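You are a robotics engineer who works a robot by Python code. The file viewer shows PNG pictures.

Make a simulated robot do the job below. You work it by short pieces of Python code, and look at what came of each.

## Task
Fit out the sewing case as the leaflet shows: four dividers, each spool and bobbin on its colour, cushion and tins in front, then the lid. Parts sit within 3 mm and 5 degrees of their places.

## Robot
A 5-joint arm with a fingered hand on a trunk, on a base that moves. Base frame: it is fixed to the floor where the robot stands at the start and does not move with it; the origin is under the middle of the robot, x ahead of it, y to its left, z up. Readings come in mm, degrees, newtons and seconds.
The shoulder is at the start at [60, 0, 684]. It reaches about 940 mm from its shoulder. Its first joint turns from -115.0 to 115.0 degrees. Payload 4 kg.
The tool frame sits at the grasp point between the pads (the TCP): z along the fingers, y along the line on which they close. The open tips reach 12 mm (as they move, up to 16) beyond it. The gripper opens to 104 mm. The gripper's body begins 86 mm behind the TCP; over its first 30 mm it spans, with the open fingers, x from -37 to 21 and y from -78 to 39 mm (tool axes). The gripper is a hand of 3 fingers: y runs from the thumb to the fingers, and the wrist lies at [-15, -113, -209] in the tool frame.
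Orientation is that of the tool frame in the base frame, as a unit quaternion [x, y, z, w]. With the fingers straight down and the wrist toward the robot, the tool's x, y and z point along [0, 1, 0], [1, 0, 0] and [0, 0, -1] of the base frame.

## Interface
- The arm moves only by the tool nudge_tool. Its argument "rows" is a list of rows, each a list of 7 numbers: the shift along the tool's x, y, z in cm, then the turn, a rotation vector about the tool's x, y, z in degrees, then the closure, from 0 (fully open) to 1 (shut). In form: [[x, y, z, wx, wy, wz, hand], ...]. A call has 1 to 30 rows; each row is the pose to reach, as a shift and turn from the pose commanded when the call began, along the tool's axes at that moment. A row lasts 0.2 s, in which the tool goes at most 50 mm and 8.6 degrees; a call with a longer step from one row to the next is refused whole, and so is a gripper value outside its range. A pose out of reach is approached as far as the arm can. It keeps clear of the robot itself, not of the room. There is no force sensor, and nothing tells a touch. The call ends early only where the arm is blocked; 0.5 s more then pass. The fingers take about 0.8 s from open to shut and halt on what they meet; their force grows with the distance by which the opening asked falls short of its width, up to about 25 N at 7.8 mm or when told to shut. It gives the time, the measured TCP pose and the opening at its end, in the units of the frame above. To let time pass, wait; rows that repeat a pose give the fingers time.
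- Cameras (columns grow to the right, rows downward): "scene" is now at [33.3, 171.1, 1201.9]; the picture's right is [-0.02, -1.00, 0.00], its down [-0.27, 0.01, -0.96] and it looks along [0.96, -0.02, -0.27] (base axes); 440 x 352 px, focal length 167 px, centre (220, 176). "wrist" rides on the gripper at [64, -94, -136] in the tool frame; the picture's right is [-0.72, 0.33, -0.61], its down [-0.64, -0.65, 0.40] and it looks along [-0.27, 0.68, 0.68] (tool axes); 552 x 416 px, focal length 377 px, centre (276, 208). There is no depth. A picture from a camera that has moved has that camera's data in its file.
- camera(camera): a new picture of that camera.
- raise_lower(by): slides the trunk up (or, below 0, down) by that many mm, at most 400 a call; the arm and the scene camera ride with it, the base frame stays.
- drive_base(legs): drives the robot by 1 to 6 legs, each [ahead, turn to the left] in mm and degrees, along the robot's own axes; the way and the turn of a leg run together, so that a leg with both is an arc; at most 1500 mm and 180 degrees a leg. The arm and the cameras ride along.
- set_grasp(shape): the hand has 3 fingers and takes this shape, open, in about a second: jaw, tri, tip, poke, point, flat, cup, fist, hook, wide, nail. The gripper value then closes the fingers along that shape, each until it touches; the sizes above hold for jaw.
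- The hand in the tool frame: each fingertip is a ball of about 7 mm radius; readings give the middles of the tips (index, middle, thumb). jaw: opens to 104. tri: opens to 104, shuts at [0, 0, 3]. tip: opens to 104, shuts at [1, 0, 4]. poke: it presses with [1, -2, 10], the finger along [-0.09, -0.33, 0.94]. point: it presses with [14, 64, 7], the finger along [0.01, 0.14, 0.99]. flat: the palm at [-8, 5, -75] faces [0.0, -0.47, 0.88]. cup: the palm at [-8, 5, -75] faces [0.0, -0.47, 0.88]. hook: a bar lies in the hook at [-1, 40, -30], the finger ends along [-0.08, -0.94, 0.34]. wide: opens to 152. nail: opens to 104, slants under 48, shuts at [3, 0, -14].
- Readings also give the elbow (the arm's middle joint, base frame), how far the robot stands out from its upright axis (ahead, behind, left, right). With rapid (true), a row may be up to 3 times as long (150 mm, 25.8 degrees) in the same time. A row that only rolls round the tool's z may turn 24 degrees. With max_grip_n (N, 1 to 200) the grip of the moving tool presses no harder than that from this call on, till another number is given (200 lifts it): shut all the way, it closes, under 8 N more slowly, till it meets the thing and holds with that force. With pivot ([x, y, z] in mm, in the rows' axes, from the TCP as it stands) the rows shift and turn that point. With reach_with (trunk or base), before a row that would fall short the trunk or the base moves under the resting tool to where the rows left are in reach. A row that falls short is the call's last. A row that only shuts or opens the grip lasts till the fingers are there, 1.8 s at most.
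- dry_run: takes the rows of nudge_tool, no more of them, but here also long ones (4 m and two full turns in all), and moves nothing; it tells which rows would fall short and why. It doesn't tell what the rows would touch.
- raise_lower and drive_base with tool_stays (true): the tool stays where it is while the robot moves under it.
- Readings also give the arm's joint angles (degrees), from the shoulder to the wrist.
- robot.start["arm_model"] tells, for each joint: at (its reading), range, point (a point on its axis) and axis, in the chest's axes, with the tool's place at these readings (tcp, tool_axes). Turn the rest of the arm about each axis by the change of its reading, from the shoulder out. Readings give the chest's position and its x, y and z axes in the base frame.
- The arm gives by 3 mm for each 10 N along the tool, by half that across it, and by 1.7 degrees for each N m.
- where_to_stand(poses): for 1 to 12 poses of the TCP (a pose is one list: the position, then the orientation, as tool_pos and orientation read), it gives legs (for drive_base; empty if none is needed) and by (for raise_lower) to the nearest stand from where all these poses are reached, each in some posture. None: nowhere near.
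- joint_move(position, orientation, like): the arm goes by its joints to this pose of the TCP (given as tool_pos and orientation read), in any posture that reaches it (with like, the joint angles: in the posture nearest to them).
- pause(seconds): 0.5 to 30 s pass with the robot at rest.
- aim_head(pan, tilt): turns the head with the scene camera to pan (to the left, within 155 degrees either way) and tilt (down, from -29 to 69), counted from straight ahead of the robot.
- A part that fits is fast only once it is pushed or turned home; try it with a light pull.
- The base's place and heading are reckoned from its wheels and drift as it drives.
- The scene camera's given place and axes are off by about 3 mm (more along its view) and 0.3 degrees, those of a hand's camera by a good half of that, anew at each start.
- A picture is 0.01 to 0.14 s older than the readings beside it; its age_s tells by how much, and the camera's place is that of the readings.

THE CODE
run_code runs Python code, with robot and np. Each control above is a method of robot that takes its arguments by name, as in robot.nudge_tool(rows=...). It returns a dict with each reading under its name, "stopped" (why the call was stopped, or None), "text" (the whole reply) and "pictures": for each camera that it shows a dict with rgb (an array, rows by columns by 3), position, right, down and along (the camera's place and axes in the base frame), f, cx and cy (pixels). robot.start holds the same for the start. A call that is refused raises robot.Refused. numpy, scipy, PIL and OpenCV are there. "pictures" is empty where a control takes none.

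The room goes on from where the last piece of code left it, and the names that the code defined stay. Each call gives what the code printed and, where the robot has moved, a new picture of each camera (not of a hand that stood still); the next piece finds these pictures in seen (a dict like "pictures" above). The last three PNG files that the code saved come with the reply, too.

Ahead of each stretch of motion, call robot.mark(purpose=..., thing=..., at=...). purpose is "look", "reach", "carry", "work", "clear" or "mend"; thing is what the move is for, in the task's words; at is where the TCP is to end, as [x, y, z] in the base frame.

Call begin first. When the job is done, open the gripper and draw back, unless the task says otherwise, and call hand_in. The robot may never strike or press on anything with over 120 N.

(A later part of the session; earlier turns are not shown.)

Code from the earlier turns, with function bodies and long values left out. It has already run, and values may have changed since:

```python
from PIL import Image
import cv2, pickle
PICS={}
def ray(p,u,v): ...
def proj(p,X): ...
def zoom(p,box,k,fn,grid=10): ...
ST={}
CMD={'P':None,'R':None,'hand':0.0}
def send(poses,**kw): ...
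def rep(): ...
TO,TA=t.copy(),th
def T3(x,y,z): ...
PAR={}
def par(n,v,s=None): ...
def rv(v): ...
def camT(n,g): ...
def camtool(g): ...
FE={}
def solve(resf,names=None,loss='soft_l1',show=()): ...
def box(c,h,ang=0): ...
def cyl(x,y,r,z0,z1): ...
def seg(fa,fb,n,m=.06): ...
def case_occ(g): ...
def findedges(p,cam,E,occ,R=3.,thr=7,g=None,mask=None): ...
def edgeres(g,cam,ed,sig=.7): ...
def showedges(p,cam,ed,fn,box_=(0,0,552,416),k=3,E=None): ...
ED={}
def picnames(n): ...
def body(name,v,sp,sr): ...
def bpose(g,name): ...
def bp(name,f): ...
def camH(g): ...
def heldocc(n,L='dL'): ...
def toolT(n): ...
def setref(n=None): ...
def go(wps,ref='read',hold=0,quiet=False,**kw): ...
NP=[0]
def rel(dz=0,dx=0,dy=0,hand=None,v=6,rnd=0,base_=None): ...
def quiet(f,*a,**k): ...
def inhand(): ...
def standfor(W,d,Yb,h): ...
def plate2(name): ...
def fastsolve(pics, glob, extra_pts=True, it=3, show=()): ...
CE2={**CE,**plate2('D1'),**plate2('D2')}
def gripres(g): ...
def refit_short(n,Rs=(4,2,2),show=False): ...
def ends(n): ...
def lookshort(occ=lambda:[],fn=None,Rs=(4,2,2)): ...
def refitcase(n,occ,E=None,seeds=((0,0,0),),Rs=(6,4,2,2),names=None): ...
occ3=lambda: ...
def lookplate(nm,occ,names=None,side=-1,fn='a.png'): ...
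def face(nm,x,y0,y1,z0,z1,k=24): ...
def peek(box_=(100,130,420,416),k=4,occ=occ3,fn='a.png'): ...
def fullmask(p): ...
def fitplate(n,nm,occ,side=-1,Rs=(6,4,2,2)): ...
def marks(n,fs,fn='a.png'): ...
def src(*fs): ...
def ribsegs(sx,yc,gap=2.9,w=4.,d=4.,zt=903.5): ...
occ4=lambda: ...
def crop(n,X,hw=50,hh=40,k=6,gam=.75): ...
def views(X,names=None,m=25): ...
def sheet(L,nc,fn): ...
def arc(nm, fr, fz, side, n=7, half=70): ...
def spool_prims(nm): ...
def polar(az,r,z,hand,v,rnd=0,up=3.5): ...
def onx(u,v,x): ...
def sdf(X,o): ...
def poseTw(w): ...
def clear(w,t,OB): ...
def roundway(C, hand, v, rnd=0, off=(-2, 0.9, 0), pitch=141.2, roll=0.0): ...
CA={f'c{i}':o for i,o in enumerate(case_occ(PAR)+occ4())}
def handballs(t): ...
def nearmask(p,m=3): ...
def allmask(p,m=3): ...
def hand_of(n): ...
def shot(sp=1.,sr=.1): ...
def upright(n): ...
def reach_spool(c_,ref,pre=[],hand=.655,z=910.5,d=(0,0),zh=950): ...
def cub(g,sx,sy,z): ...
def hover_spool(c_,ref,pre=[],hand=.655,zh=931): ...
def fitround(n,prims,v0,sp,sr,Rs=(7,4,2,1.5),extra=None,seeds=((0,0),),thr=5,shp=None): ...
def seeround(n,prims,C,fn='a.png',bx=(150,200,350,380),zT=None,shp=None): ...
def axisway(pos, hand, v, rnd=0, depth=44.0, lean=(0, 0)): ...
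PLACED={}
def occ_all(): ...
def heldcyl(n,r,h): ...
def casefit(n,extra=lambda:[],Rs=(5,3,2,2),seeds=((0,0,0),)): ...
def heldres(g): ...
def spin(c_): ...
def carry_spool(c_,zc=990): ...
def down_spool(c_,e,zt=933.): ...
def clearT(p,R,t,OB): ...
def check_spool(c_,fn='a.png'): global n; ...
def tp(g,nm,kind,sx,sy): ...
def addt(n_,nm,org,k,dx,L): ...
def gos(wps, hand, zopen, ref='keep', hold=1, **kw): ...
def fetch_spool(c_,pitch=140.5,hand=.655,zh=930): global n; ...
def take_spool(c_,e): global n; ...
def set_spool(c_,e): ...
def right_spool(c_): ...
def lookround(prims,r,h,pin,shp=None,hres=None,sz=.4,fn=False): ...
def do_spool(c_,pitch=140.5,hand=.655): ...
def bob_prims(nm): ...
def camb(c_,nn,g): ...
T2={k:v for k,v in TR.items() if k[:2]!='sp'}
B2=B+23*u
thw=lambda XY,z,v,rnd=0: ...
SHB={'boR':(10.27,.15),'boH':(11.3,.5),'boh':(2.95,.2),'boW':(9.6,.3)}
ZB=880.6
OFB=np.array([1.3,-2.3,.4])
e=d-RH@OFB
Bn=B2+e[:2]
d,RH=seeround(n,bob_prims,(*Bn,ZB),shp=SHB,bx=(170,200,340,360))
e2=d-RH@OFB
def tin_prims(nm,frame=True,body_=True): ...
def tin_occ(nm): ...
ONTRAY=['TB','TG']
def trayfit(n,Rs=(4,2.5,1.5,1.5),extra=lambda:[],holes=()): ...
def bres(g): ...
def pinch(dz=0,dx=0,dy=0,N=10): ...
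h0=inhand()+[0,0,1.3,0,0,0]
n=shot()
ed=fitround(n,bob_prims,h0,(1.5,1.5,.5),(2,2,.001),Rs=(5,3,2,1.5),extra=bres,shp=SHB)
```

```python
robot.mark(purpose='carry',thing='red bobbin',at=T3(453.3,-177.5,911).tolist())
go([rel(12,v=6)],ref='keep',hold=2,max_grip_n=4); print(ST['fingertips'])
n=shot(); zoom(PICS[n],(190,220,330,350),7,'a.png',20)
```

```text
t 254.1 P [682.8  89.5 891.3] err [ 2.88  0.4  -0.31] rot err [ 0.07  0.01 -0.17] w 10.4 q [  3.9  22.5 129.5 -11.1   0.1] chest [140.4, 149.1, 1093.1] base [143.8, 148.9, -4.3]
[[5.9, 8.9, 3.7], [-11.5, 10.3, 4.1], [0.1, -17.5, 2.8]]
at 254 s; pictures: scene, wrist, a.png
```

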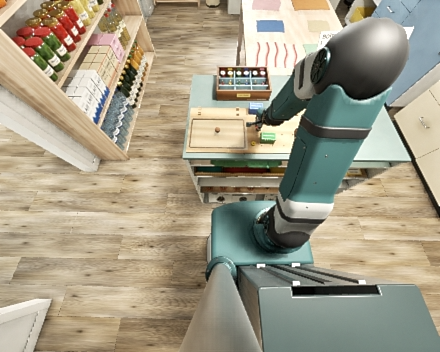

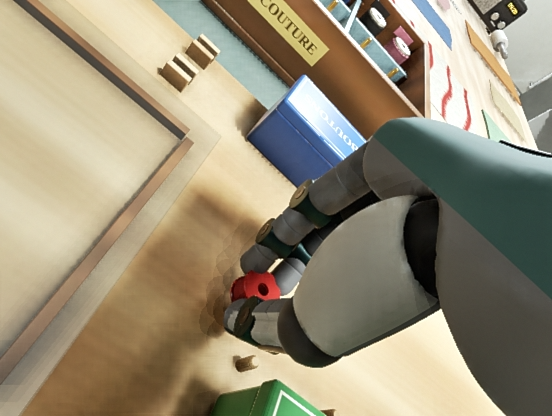

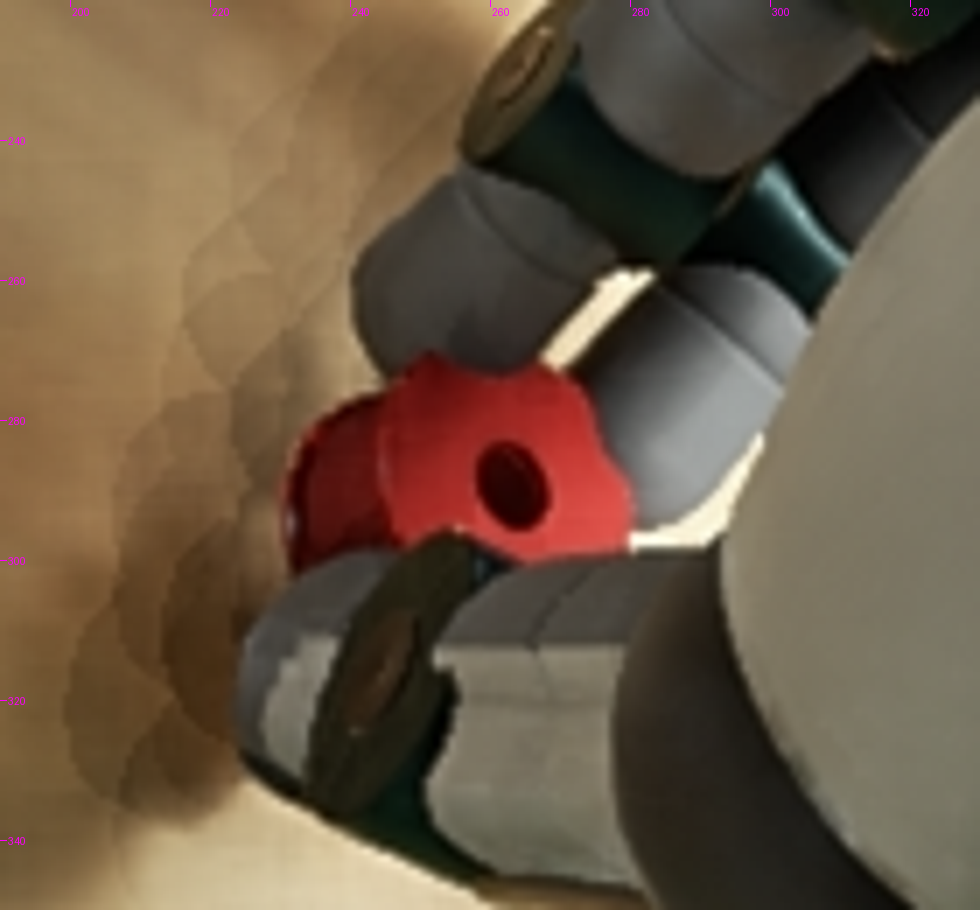

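```python
_nm=nearmask
def bobmask(p):
    M=_nm(p,2); ct=camtool(PAR)
    for t in p['tips'][:2]:
        u,v=proj(ct,t)[0]; cv2.circle(M,(int(round(u)),int(round(v))),15,1,-1)
    return M
def fitbob(n,h0,sz=.5,fn=None,hole=True):
    global nearmask
    h0=np.array(h0,float)
    if hole:
        u,v=proj(camH(PAR),h0[:3])[0]; img=PICS[n]['rgb'].astype(float).sum(2)
        sub=cv2.GaussianBlur(img,(0,0),2.5)-cv2.GaussianBlur(img,(0,0),7); y0,x0=int(v)-7,int(u)-7; s=sub[y0:y0+15,x0:x0+15]; j,i=np.unravel_index(s.argmin(),s.shape)
        o,d=ray(camH(PAR),x0+i+.5,y0+j+.5); h0[:3]=o+d*(h0[2]-o[2])/d[2]
    nearmask=bobmask
    try: ed=fitround(n,bob_prims,h0,(1.5,1.5,sz),(3,3,.001),Rs=(3,2,1.5,1.5),shp=SHB,thr=4)
    finally: nearmask=_nm
    if fn: showedges(PICS[n],camH(PAR),ed,fn,(200,230,320,340),7)
    return ed
ed=fitbob(n,[0,-2.5,.7,0,2,0],fn='a.png')
```

```text
fit 15 of 17 [-2.04 -2.03  0.69 -1.48  2.54] sd [0.33 0.24 0.47 0.98 1.76] shape [10.25 11.23  2.91  9.75]
at 254 s; pictures: a.png
```

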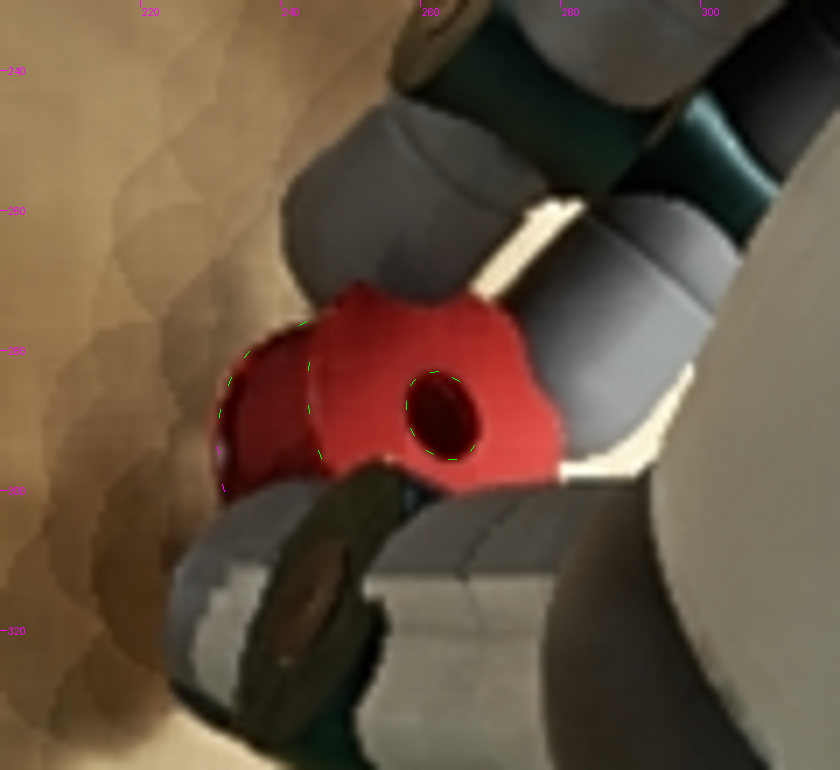

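```python
HB=11.7
def bpin(c_): X=FE['bt_'+c_](PAR); return np.array([X[0],X[1],PAR['hb']])
def handballs2(tp):
    # like handballs, from the read tips
    B=[]; tp=np.array(tp)
    a=handballs(tp[0,1])[:10]; b=handballs(tp[1,1])[10:20]; c=handballs(-tp[2,1])[20:]
    return np.r_[a,b,c]
def clearB(p,R,B,OB):
    X=p+B[:,:3]@R.T
    return sorted((round(float((sdf(X,o)-B[:,3]).min()),1),k) for k,o in OB.items())[:2]
def obst(c_):
    X=bpin(c_); O=dict(CA); O.update(PLACED); return {k:o for k,o in O.items() if not(o[0]=='c' and np.hypot(*(o[1]-X[:2]))<3)}
def lookbob(c_,fn='b.png'):
    global n
    h0=inhand(); n=shot(); fitbob(n,h0,.35,fn); casefit(n,lambda:heldcyl(n,10.3,HB))
    o,M=heldocc(n); e=o-HB*M[:,2]-bpin(c_); print('underside from pin',e,'lean',np.degrees(M[:2,2]),'TCP',toolT(n)[0],'w',ST['width']); return e,M
def carry_bob(c_,zc=955,first=None):
    pin=bpin(c_); robot.mark(purpose='carry',thing=c_+' bobbin',at=T3(pin[0],pin[1],912).tolist())
    w=axisway(pin+[0,0,7],1,12,depth=HB); w1=axisway(np.r_[pin[:2],zc-HB],1,45,22,depth=HB)
    p,R,q=poseTw(w); print('room at hover',clearB(p,R,handballs2(ST['fingertips']),obst(c_)),q)
    go((first or [])+[rel(zc-CMD['P'][2],v=28,rnd=30),w1,w],ref='keep',hold=1)
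    return lookbob(c_)
e,M=carry_bob('red'); showedges(PICS[n],camT(n,PAR),ED[n],'a.png',(0,100,400,416),4)
```

```text
room at hover [(5.5, 'c1'), (15.0, 'c31')] [-9.33 70.25 32.57 37.61  2.32]
t 257.2 P [1006.3  230.   925.8] err [ 1.21 -0.32 -0.95] rot err [-0.01 -0.01 -0.02] w 10.4 q [-9.3 71.5 30.3 38.6  2.3] chest [140.2, 149.2, 1093.1] base [143.7, 148.9, -4.3]
fit 17 of 17 [-2.   -2.24  0.69 -0.65  3.42] sd [0.25 0.19 0.34 0.96 1.71] shape [10.24 11.52  2.94  9.78]
case 61 of 76 [-0.54  0.29  0.84 -0.    0.07 -0.36]
underside from pin [ 1.25 -0.37  6.37] lean [ 1.11 -0.56] TCP [ 456.38 -175.49  926.11] w 10.4
at 257 s; pictures: scene, wrist, b.png, a.png
```

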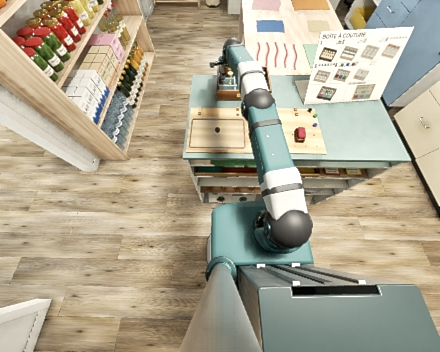

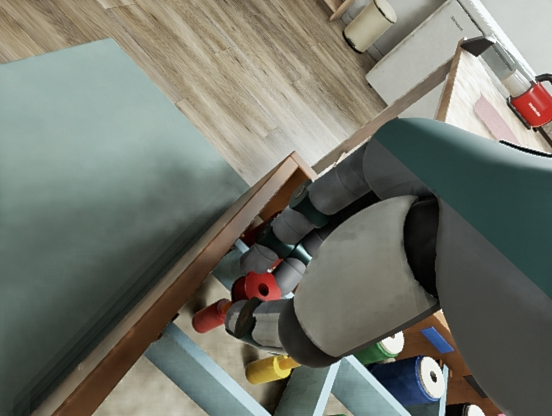

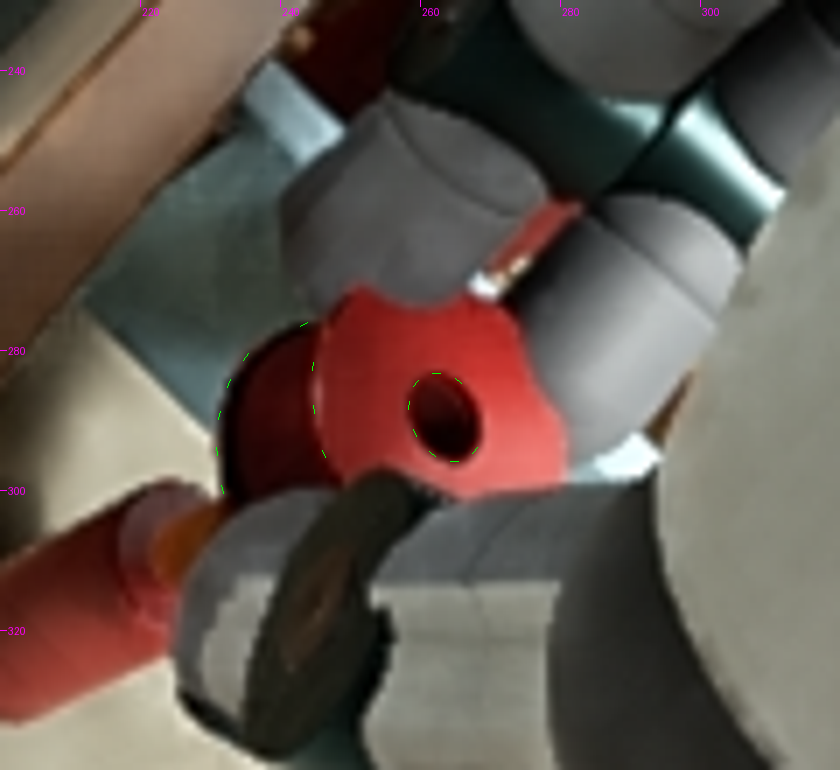

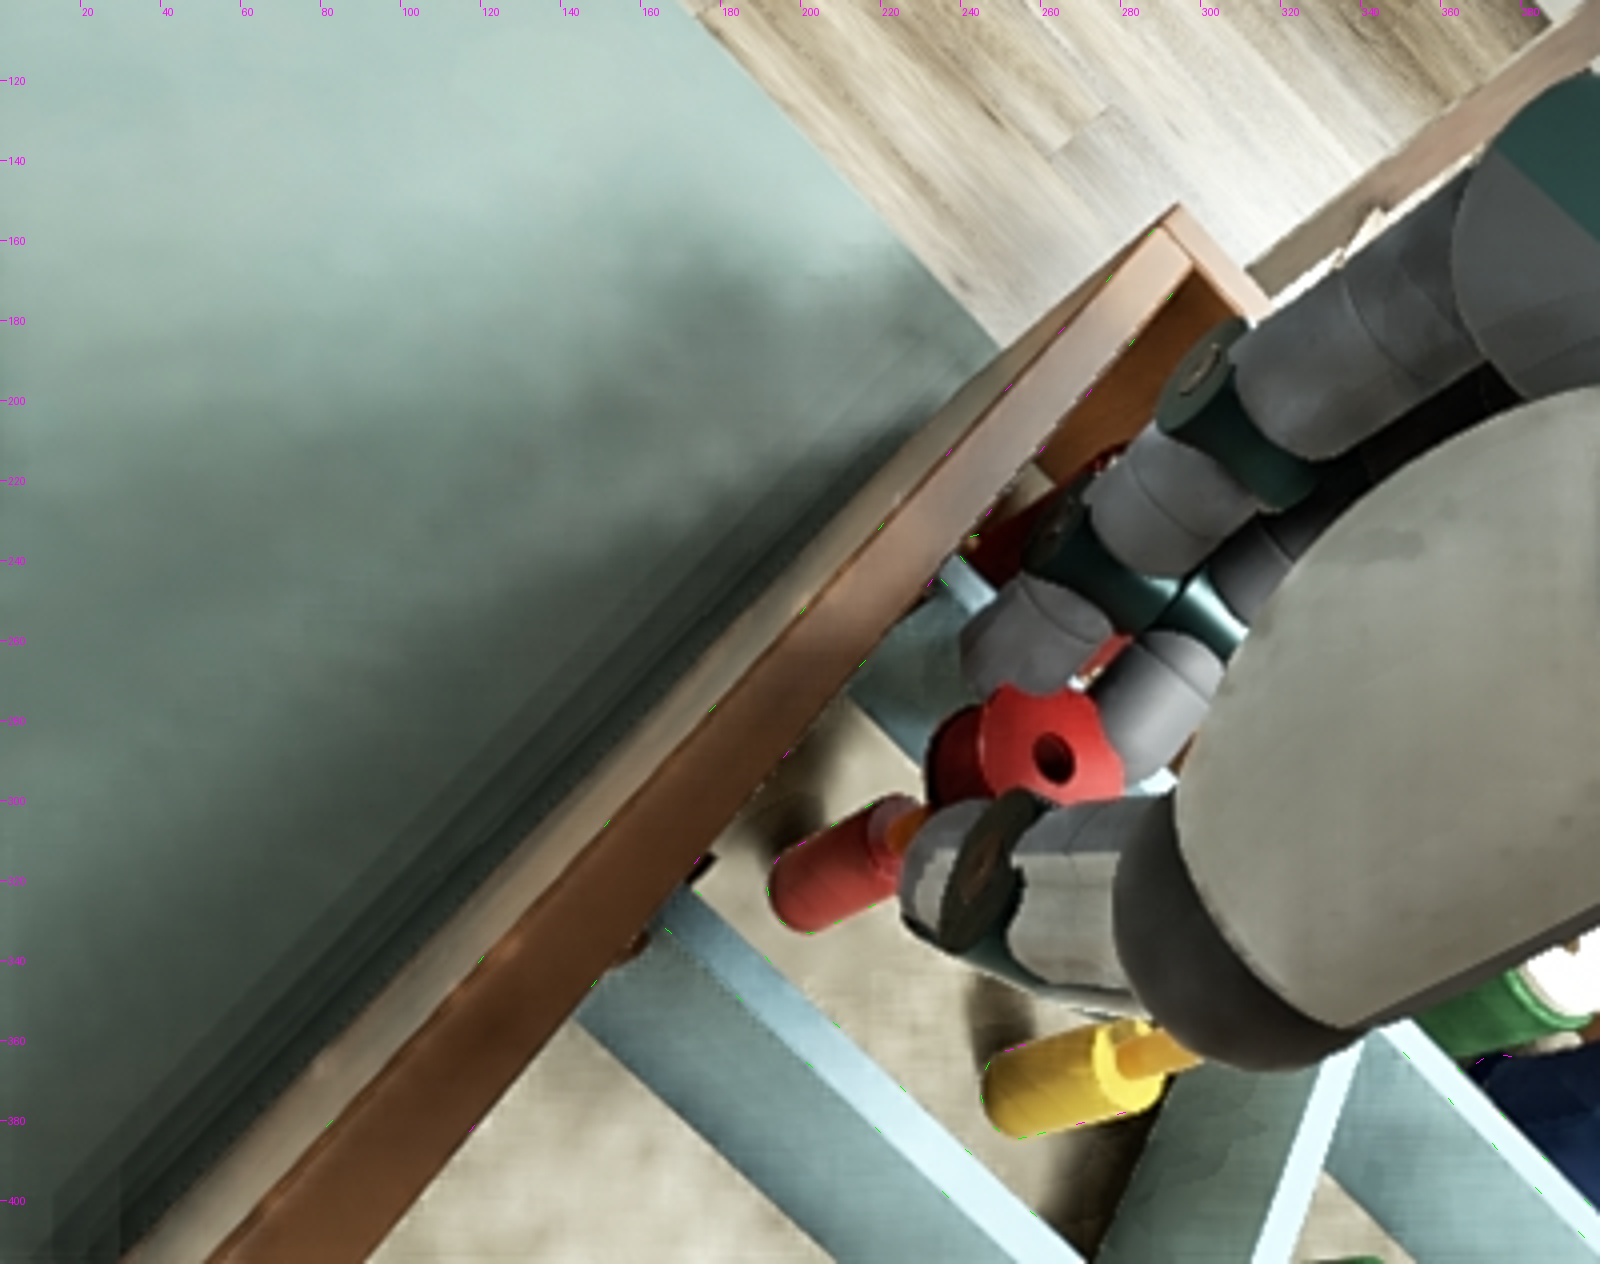

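```python
def start_bob(c_,e):
    h0=inhand(); dx,dy=-.8*e[0],-e[1]; dz=-(e[2]+.5)
    go([rel(-1.5,dx=dx,dy=dy,v=2.5,rnd=.7),rel(dz,dx=dx,dy=dy,v=3)],ref='keep',hold=1,quiet=True)
    e,M=lookbob(c_); print('shift in hand',inhand()-h0); return e,M,inhand()-h0
e,M,sh=start_bob('red',e)
p,R=toolT(n)
for z in (908,910,912,914): print(z,clearB(np.r_[p[:2],z],R,handballs2(ST['fingertips']),obst('red')),clearT(np.r_[p[:2],z],R,19,obst('red')))
```

```text
fit 16 of 16 [-1.5  -2.7   0.72 -0.73  3.84] sd [0.26 0.2  0.34 1.01 1.79] shape [10.28 11.43  2.92  9.9 ]
case 57 of 70 [-0.11  0.74 -0.22 -0.02  0.1  -0.35]
underside from pin [ 1.08 -0.63  2.35] lean [ 1.39 -0.44] TCP [ 455.7  -175.34  922.05] w 9.8
shift in hand [ 0.5  -0.47  0.03 -0.08  0.42  0.  ]
908 [(1.3, 'c30'), (3.1, 'c31')] [(-3.3, 'c30'), (0.5, 'sp_red')]
910 [(2.9, 'c30'), (3.6, 'c1')] [(-2.3, 'c30'), (1.2, 'sp_red')]
912 [(3.9, 'c1'), (4.6, 'c30')] [(-1.0, 'c30'), (2.3, 'sp_red')]
914 [(4.0, 'c1'), (6.1, 'c30')] [(0.6, 'c30'), (2.4, 'c1')]
at 258 s; pictures: scene, wrist, b.png
```

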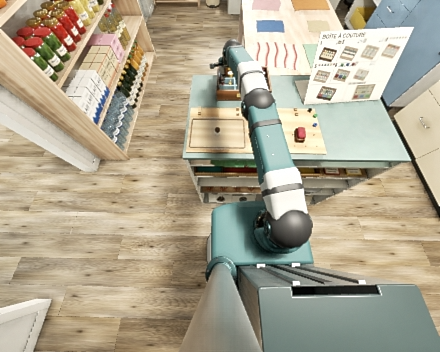

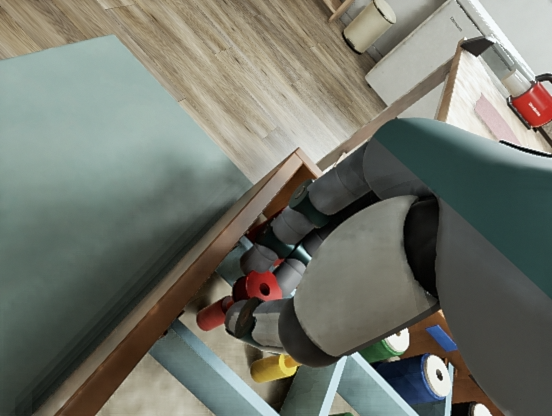

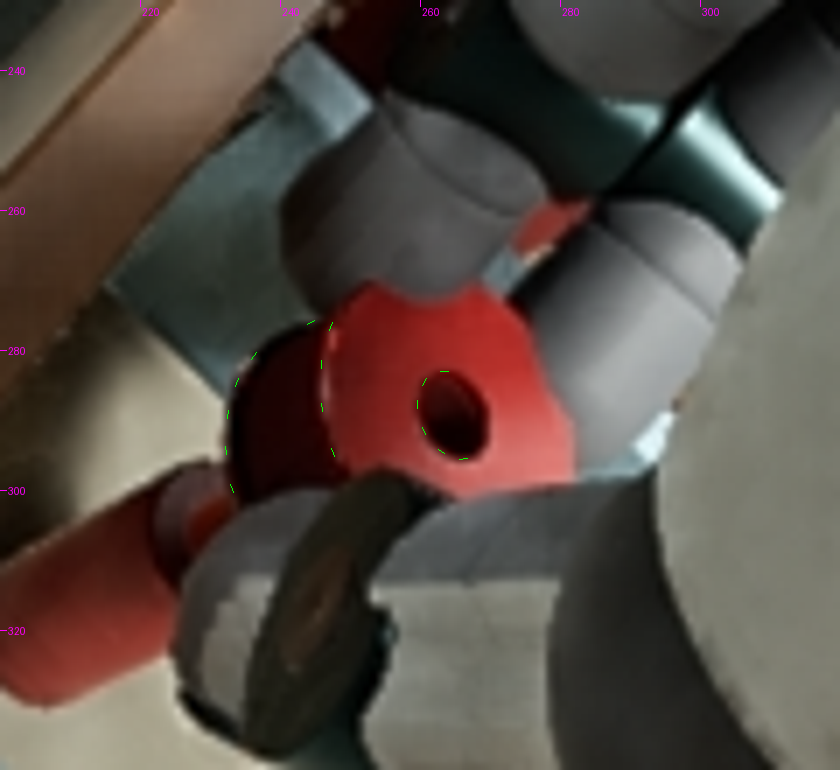

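```python
rep(); h0=inhand()
go([rel(2.8,dx=-.5,dy=.3,v=2.5,rnd=.3),rel(2.8,dx=-1.1,dy=.8,v=1,rnd=.2),rel(0,dx=-1.1,dy=.8,v=2.5)],ref='keep',hold=1)
e,M=lookbob('red'); print(inhand()-h0); showedges(PICS[n],camT(n,PAR),ED[n],'a.png',(150,230,330,400),6)
```

```text
t 258.1 P [1007.   230.8  923.1] err [ 2.85 -0.    3.22] rot err [-0.   -0.16  0.03] w 9.8 q [-9.3 71.2 31.6 37.5  2.3] chest [139.9, 149.1, 1093.2] base [143.8, 148.9, -4.3]
t 259.1 P [1005.7  232.2  919.7] err [ 2.56  0.48 -0.18] rot err [-0.09 -0.07 -0.04] w 9.6 q [-9.4 70.9 32.4 37.   2.4] chest [140.3, 149.2, 1093.1] base [143.8, 148.9, -4.3]
fit 18 of 18 [-2.45 -2.26  0.72 -0.98  3.81] sd [0.26 0.19 0.34 0.97 1.78] shape [10.27 11.28  2.95  9.81]
case 51 of 62 [-0.21 -0.28 -0.32  0.02  0.12 -0.34]
underside from pin [-1.35  0.25  0.26] lean [ 1.49 -0.27] TCP [ 454.29 -174.71  919.99] w 9.6
[-0.95  0.44  0.   -0.24 -0.03  0.  ]
at 259 s; pictures: scene, wrist, b.png, a.png
```

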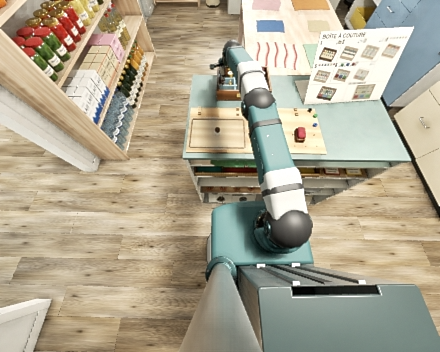

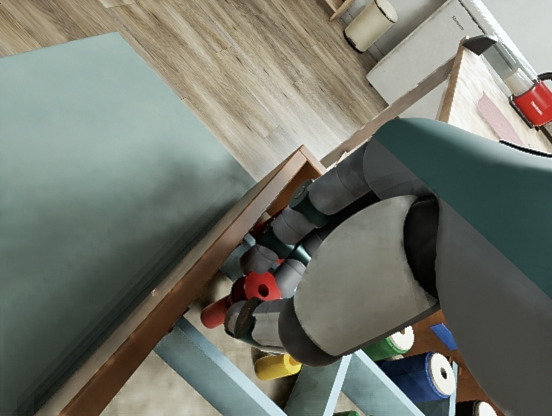

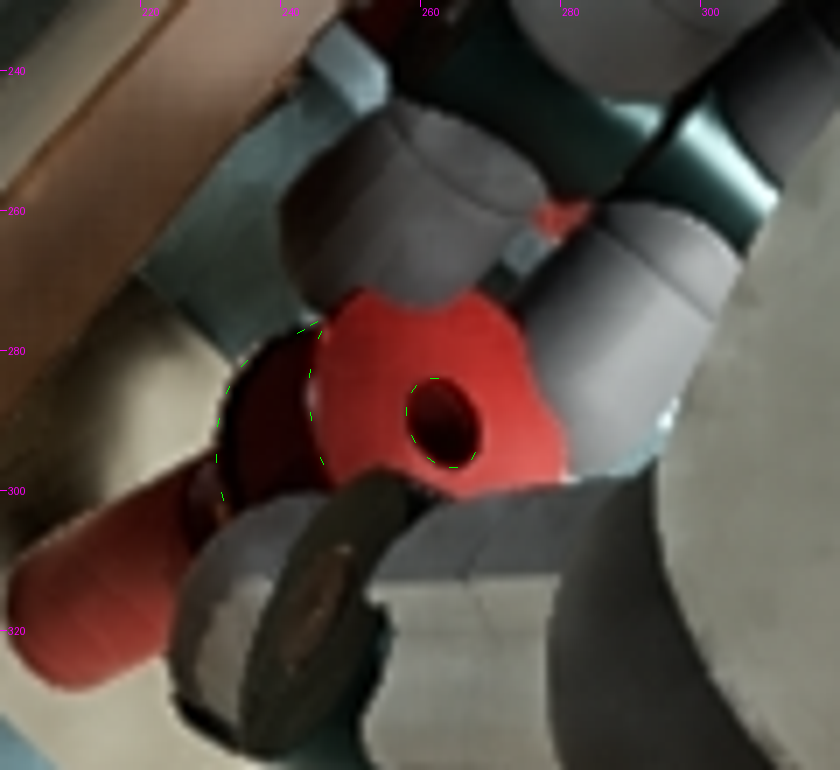

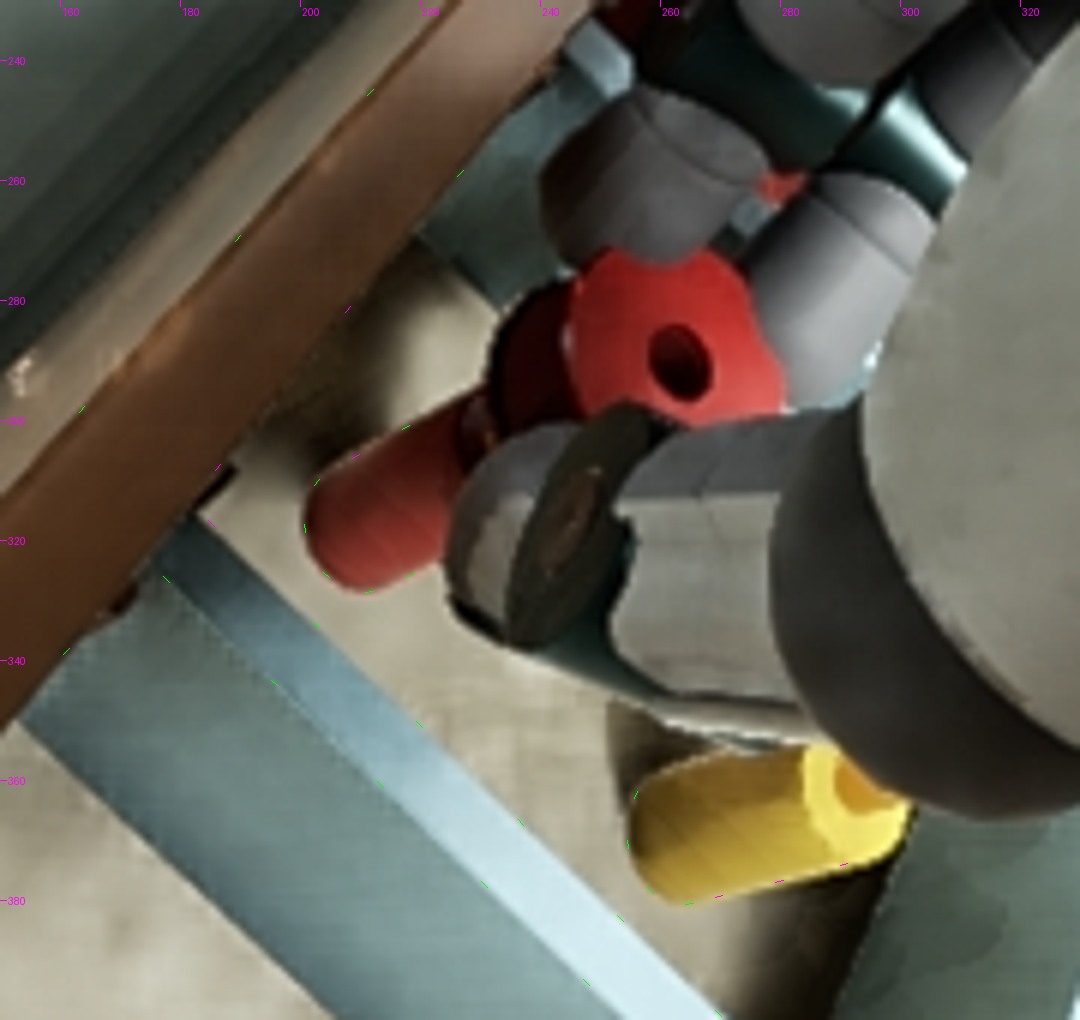

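```python
h0=inhand(); z0=toolT(n)[0][2]
go([rel(-4,dx=.5,v=2.5)],ref='keep',hold=1)
e,M=lookbob('red'); print(inhand()-h0,toolT(n)[0][2]-z0)
p,R=toolT(n)
for z in (908,910,912,914): print(z,clearB(np.r_[p[:2],z],R,handballs2(ST['fingertips']),obst('red')),clearT(np.r_[p[0]-1.5,p[1],z],R,18.5,obst('red')))
```

```text
t 259.8 P [1005.4  231.2  915.9] err [ 1.76 -0.46  0.02] rot err [-0.09 -0.1  -0.03] w 9.6 q [-9.4 71.2 32.5 36.7  2.4] chest [140.3, 149.2, 1093.1] base [143.8, 148.9, -4.3]
fit 15 of 17 [-2.43 -2.29  0.7   0.89  3.92] sd [0.26 0.19 0.34 0.98 1.78] shape [10.23 11.2   2.99  9.76]
case 46 of 60 [-0.24  0.12  0.31 -0.04  0.08 -0.29]
underside from pin [-1.27  0.73 -3.72] lean [ 1.88 -2.05] TCP [ 454.43 -174.56  916.01] w 9.6
[ 0.02 -0.03 -0.02  1.87  0.11  0.  ] -3.974537068942368
908 [(2.0, 'c31'), (2.1, 'c30')] [(-1.9, 'c30'), (0.2, 'c31')]
910 [(2.8, 'c1'), (3.2, 'c31')] [(-0.3, 'c30'), (1.4, 'c1')]
912 [(3.2, 'c1'), (4.6, 'c31')] [(1.4, 'c30'), (1.6, 'c1')]
914 [(3.2, 'c1'), (5.6, 'c31')] [(1.6, 'c1'), (2.6, 'c30')]
at 260 s; pictures: scene, wrist, b.png
```

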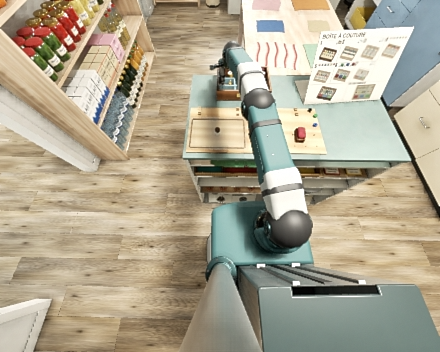

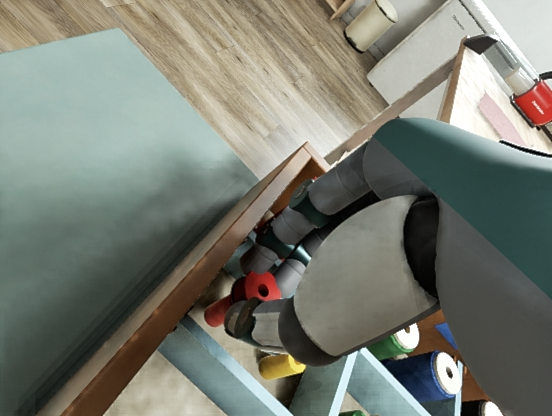

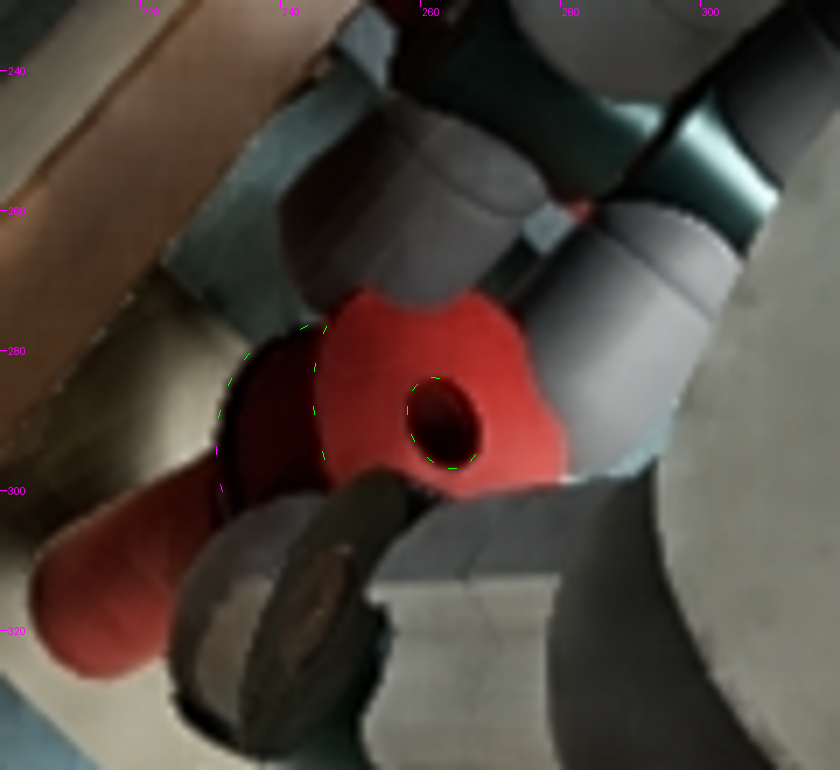

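```python
for nn in (f'p{NP[0]-6}',f'p{NP[0]-5}',f'p{NP[0]-4}'): print(nn,PICS[nn]['pose'][0][2],end=' '); trayfit(nn)
def check_bob(c_,fn='b.png'):
    global n
    n=shot(); pin=bpin(c_); PLACED['bo_'+c_]=cyl(pin[0],pin[1],10.5,896,908); casefit(n)
    body('Q',[pin[0],pin[1],907.7,0,0,0],(.4,.4,3),.001)
    for k,(v,s) in SHB.items(): par(k,v,s)
    for R_ in (5,3,2):
        ed=findedges(PICS[n],camT(n,PAR),{k:v for k,v in bob_prims('Q').items() if k[1:] in('far','near','bot')},case_occ(PAR)[:8]+occ4(),R_,thr=5,mask=bobmask(PICS[n]))
        quiet(solve,lambda g:edgeres(g,camT(n,g),ed,.5),['Qx','Qy','Qz'])
    print('bobbin top from pin',PAR['Qx']-pin[0],PAR['Qy']-pin[1],PAR['Qz'],len(edgeres(PAR,camT(n,PAR),ed)),'TCP',toolT(n)[0])
    showedges(PICS[n],camT(n,PAR),ed,fn,(180,220,330,350),6)
def free_bob(c_,dz,dx=-1.2,hand=.77):
    go([rel(dz,v=3)],ref='keep',quiet=True)
    robot.mark(purpose='clear',thing=c_+' bobbin',at=CMD['P'].tolist())
    P=CMD['P']+rv([0,0,TA])@np.array([dx,0,0]); send([(P,CMD['R'].copy(),hand)]*2); print(ST['clock'],ST['width'],ST['fingertips']); check_bob(c_)
free_bob('red',-4)
```

```text
p68 882.0 tray 81 of 107 [-1.   -1.25 -1.33  0.05 -0.04 -0.06] sd z 0.28 TCP [ 148.46 -352.95  881.44]
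p69 882.1 tray 84 of 111 [ 1.   -0.97 -0.48  0.08 -0.14 -0.14] sd z 0.26 TCP [ 147.85 -352.73  880.88]
p70 891.3 tray 87 of 114 [-0.27 -1.37 -1.03  0.07 -0.08 -0.21] sd z 0.29 TCP [ 150.35 -352.99  890.7 ]
261.5 23.2 [[6.6, 19.2, 4.4], [-10.6, 19.7, 4.3], [-0.8, -20.7, 2.6]]
case 37 of 49 [-0.13 -0.52  0.8   0.02  0.13 -0.31]
bobbin top from pin 0.32646754727471716 0.3051842325188545 907.6369532080695 23 TCP [ 453.91 -174.47  910.89]
at 262 s; pictures: scene, wrist, b.png
```

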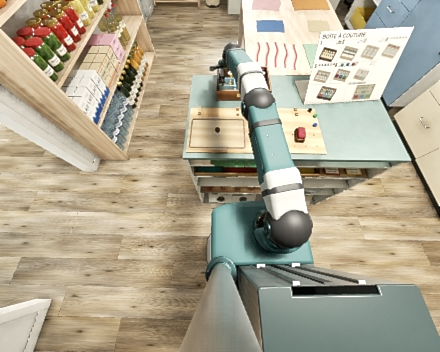

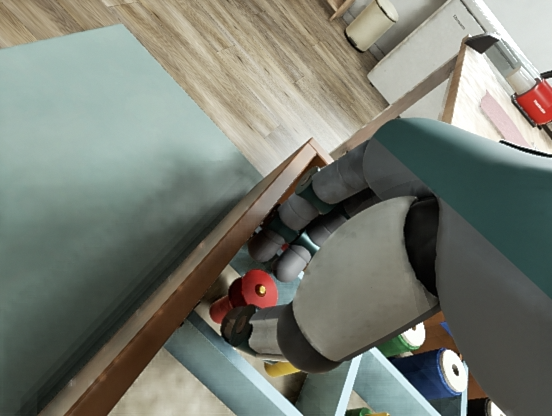

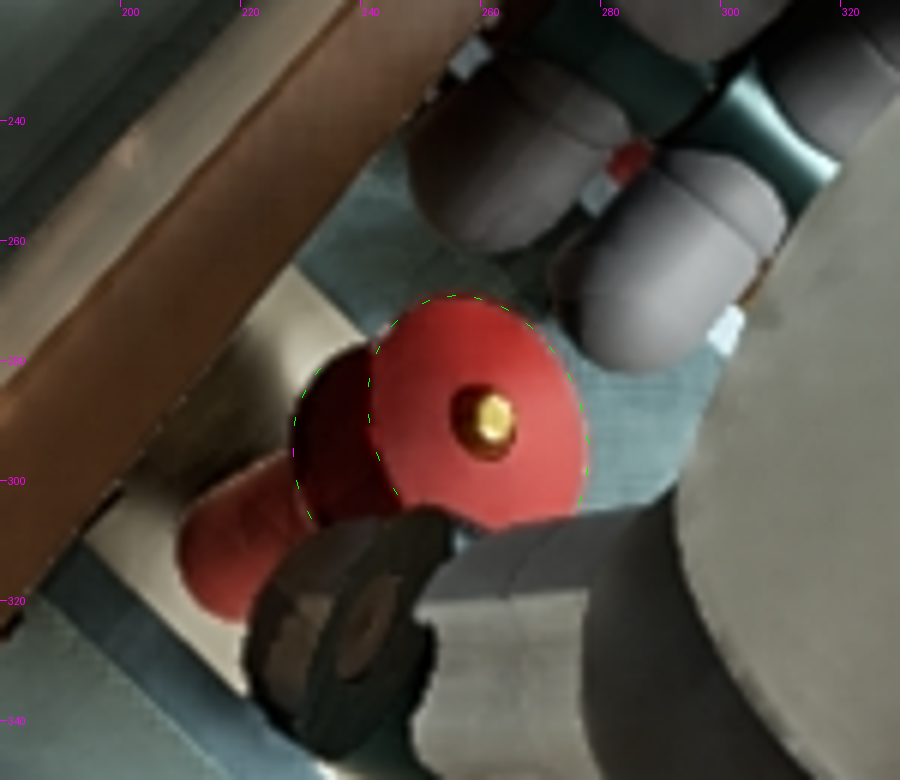

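```python
def fetch_bob(c_,pitch=141,zh=898):
    global n
    X,Y=PAR['bo_'+c_+'x'],PAR['bo_'+c_+'y']; robot.mark(purpose='reach',thing=c_+' bobbin',at=T3(X,Y,881).tolist())
    setref(n); R=lambda z,v,rnd=0:roundway((X,Y,z),.73,v,rnd,off=(OFB[1],OFB[0],0),pitch=pitch)
    gos([rel(15,v=14),rel(962-CMD['P'][2],v=28,rnd=25),R(955,45,30),R(zh,20)],.73,938)
    n=shot(); d,RH=seeround(n,bob_prims,(X,Y,ZB),shp=SHB,bx=(170,200,340,360)); e=d-RH@OFB; print('to go',e); return e
OFB=np.array([1.0,-2.3,.6])
e=fetch_bob('yellow'); trayfit(n)
```

```text
t 264.9 P [598.2 122.8 897.7] err [ 0.01 -2.21 -0.26] rot err [-0.24 -0.09 -0.14] w 27.6 q [  0.8  12.4 145.5 -17.   -0.3] chest [140.3, 149.1, 1093.2] base [143.8, 148.9, -4.3]
fit 36 of 37 [  1.47  -0.54 -17.1    0.1    2.12] sd [0.31 0.21 0.48 0.28 0.29] shape [10.4  11.8   2.94  9.5 ]
to go [  1.08   1.71 -17.68]
tray 104 of 127 [ 0.15 -1.47 -0.52  0.04 -0.02 -0.03] sd z 0.31 TCP [  62.39 -329.03  896.45]
at 265 s; pictures: scene, wrist, a.png
```

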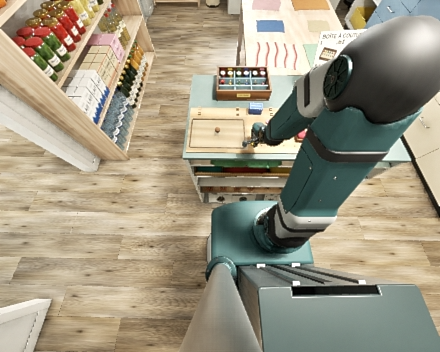

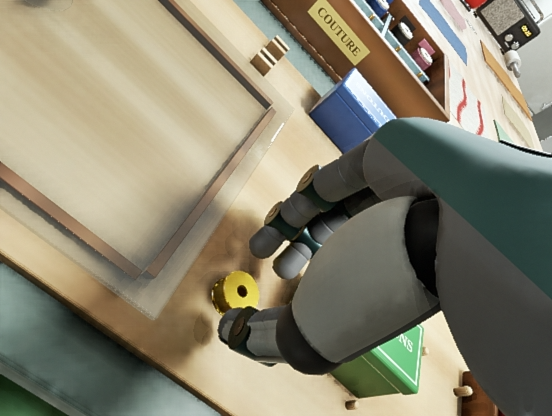

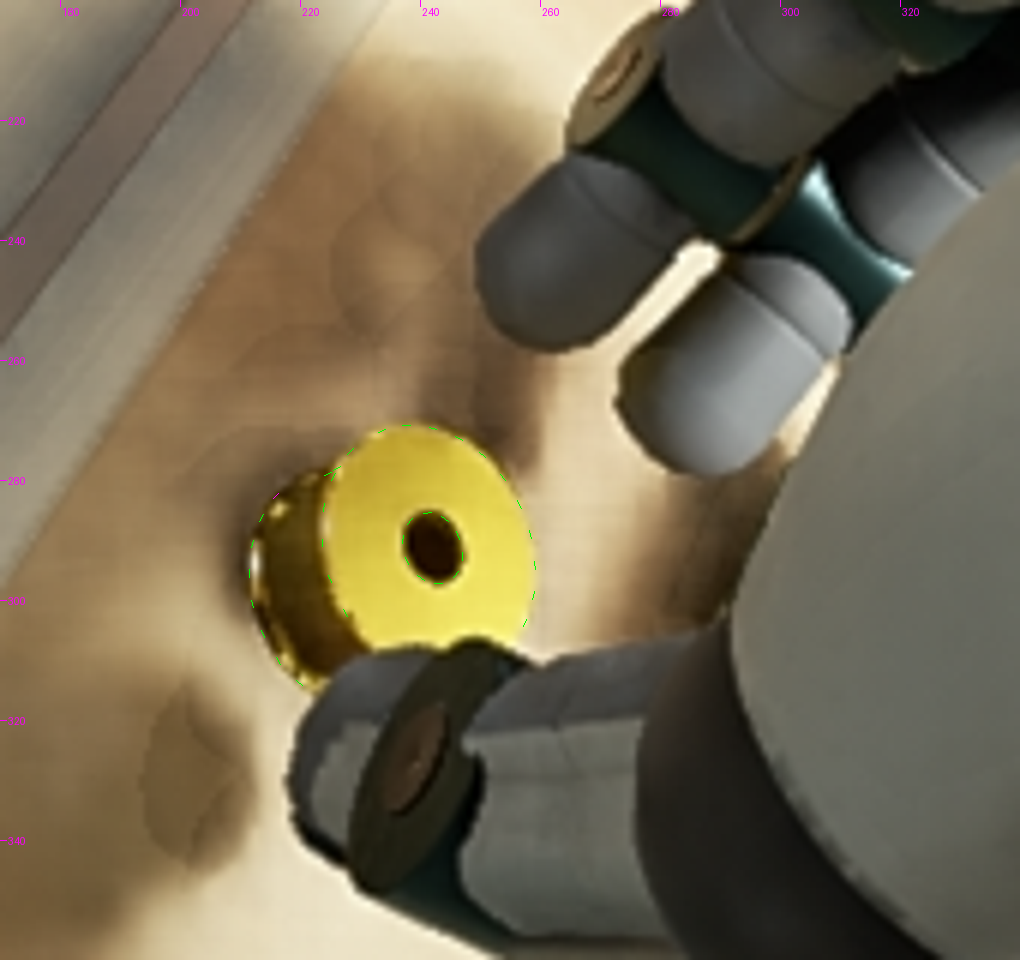

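```python
def take_bob(c_,e,N=4):
    global n
    X,Y=PAR['bo_'+c_+'x'],PAR['bo_'+c_+'y']
    go([rel(-3,dx=e[0],dy=e[1],v=4,rnd=1.5),rel(e[2],dx=e[0],dy=e[1],v=6)],ref='keep',hold=1)
    n=shot(); d,RH=seeround(n,bob_prims,(X,Y,ZB),shp=SHB,fn=None,zT=881.2); e2=d-RH@OFB; print('left',e2); assert np.hypot(*e2[:2])<2.2
    h0=inhand(); pinch(N=N); assert 7<ST['width']<22
    n=shot(); fitbob(n,[h0[0]-1,h0[1],-.7,0,2,0],.3,'a.png')
d,RH=seeround(n,bob_prims,(PAR['bo_yellowx'],PAR['bo_yellowy'],ZB),shp=SHB,fn=None,zT=896.6); e=d-RH@OFB; print(e)
take_bob('yellow',e); trayfit(n)
```

```text
fit 35 of 37 [  0.76  -0.07 -15.96   0.11   2.13] sd [0.31 0.21 0.48 0.28 0.29] shape [10.33 11.73  2.92  9.44]
[  0.32   2.17 -16.56]
t 266.2 P [600.5 126.4 881.7] err [ 1.76 -0.73  0.3 ] rot err [-0.17 -0.18  0.2 ] w 27.6 q [  0.3  15.7 145.2 -20.   -0.3] chest [140.1, 149.1, 1093.2] base [143.8, 148.9, -4.3]
fit 28 of 34 [-0.21 -3.49 -0.66  0.01  2.25] sd [0.34 0.24 0.48 0.28 0.29] shape [10.28 11.63  2.92  8.84]
left [-1.12 -1.24 -1.3 ]
267.6 7.0 [[6.8, 10.6, 3.6], [-11.0, 10.1, 4.0], [0.3, -18.5, 4.4]]
Traceback (most recent call last):
  File "code141", line 9, in <module>
    take_bob('yellow',e); trayfit(n)
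    ~~~~~~~~^^^^^^^^^^^^
  File "code141", line 6, in take_bob
    h0=inhand(); pinch(N=N); assert 7<ST['width']<22
                                    ^^^^^^^^^^^^^^^^
AssertionError
at 268 s; pictures: scene, wrist
```

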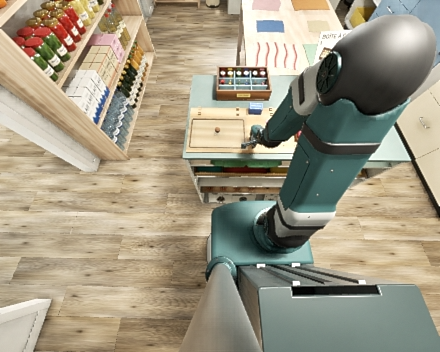

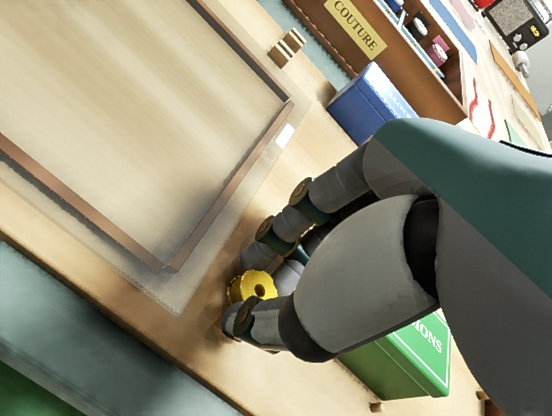

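```python
h0=inhand(); n=shot(); fitbob(n,[-2.5,-2.5,-.7,0,2,0],.3,'a.png'); trayfit(n); print(robot.camera(camera='wrist').get('fingertips'),ST['width'])
```

```text
fit 22 of 24 [-2.67 -1.29 -0.7  -2.1   3.77] sd [0.21 0.16 0.29 0.89 1.28] shape [10.29 11.48  2.93  9.36]
tray 97 of 133 [-0.93 -1.74 -1.09  0.07 -0.05 -0.14] sd z 0.30 TCP [  61.71 -324.46  882.78]
None 7.0
at 268 s; pictures: a.png
```

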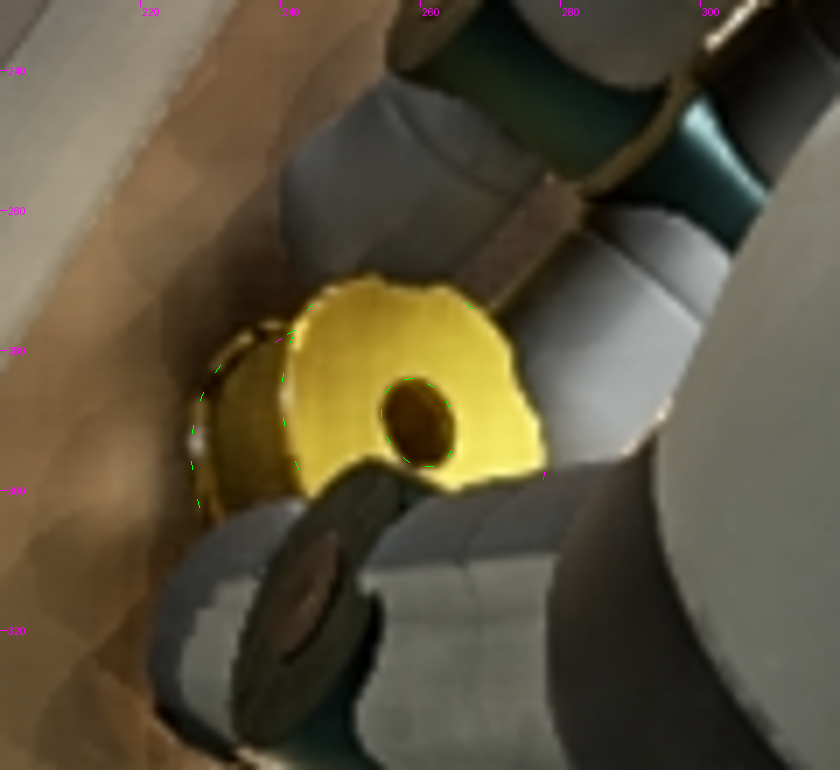

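```python
for k in (2,1,0):
    nn=f'p{NP[0]-k}'; print(nn,PICS[nn]['pose'][0][2],PICS[nn]['tips'][2],end=' '); trayfit(nn); P_,R_=toolT(nn); print('   tips z',(P_+PICS[nn]['tips']@R_.T)[:,2])
for nn in ('p68','p69','p70'):
    P_,R_=toolT(nn); print(nn,P_,'tips z',(P_+PICS[nn]['tips']@R_.T)[:,2])
nn=f'p{NP[0]-1}'
for X in (PAR['bo_yellowx'],):
    body('Q',[63.7,-327,880.6,0,0,0],(3,3,3),.001)
    for k,(v,s) in SHB.items(): par(k,v,s)
    NS=[f'p{NP[0]-2}',nn,'wB','wR']
    for R_ in (5,3,2):
        eds={m:findedges(PICS[m],camT(m,PAR),bob_prims('Q'),[],R_,thr=5,mask=allmask(PICS[m],2) if m[0]=='p' else None) for m in NS}
        solve(lambda g:np.concatenate([edgeres(g,camT(m,g),eds[m],.5) for m in NS]),['Qx','Qy','Qz'],show='all')
Image.fromarray(np.hstack([np.array(zoom(PICS[m],(195,235,305,360),6,None,20)) for m in (nn,n)])).save('a.png')
```

```text
p76 897.7 [ -0.2 -20.9   2.6] tray 104 of 127 [ 0.15 -1.45 -0.51  0.04 -0.01 -0.03] sd z 0.31 TCP [  62.38 -329.01  896.46]
   tips z [893.5  892.97 893.11]
p77 881.7 [ -0.2 -20.9   2.6] tray 99 of 127 [-0.79 -2.42 -1.12 -0.02 -0.12 -0.03] sd z 0.29 TCP [  64.72 -326.1   880.9 ]
   tips z [877.99 877.47 877.5 ]
p78 882.8 [  0.3 -18.5   4.4] tray 98 of 129 [-0.91 -2.09 -1.54  0.02 -0.07 -0.1 ] sd z 0.29 TCP [  61.88 -324.86  882.44]
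   tips z [879.17 878.79 877.44]
p68 [ 148.46 -352.95  881.44] tips z [878.22 877.98 878.23]
p69 [ 147.85 -352.73  880.88] tips z [876.45 876.68 877.51]
p70 [ 150.35 -352.99  890.7 ] tips z [887.36 886.95 887.23]
n 163 rms 2.66 | Qx=63.65(0.05) Qy=-328.52(0.05) Qz=881.25(0.08)
n 161 rms 1.6 | Qx=63.65(0.05) Qy=-328.61(0.05) Qz=881.22(0.08)
n 162 rms 1.57 | Qx=63.65(0.05) Qy=-328.62(0.05) Qz=881.22(0.08)
at 268 s; pictures: a.png
```

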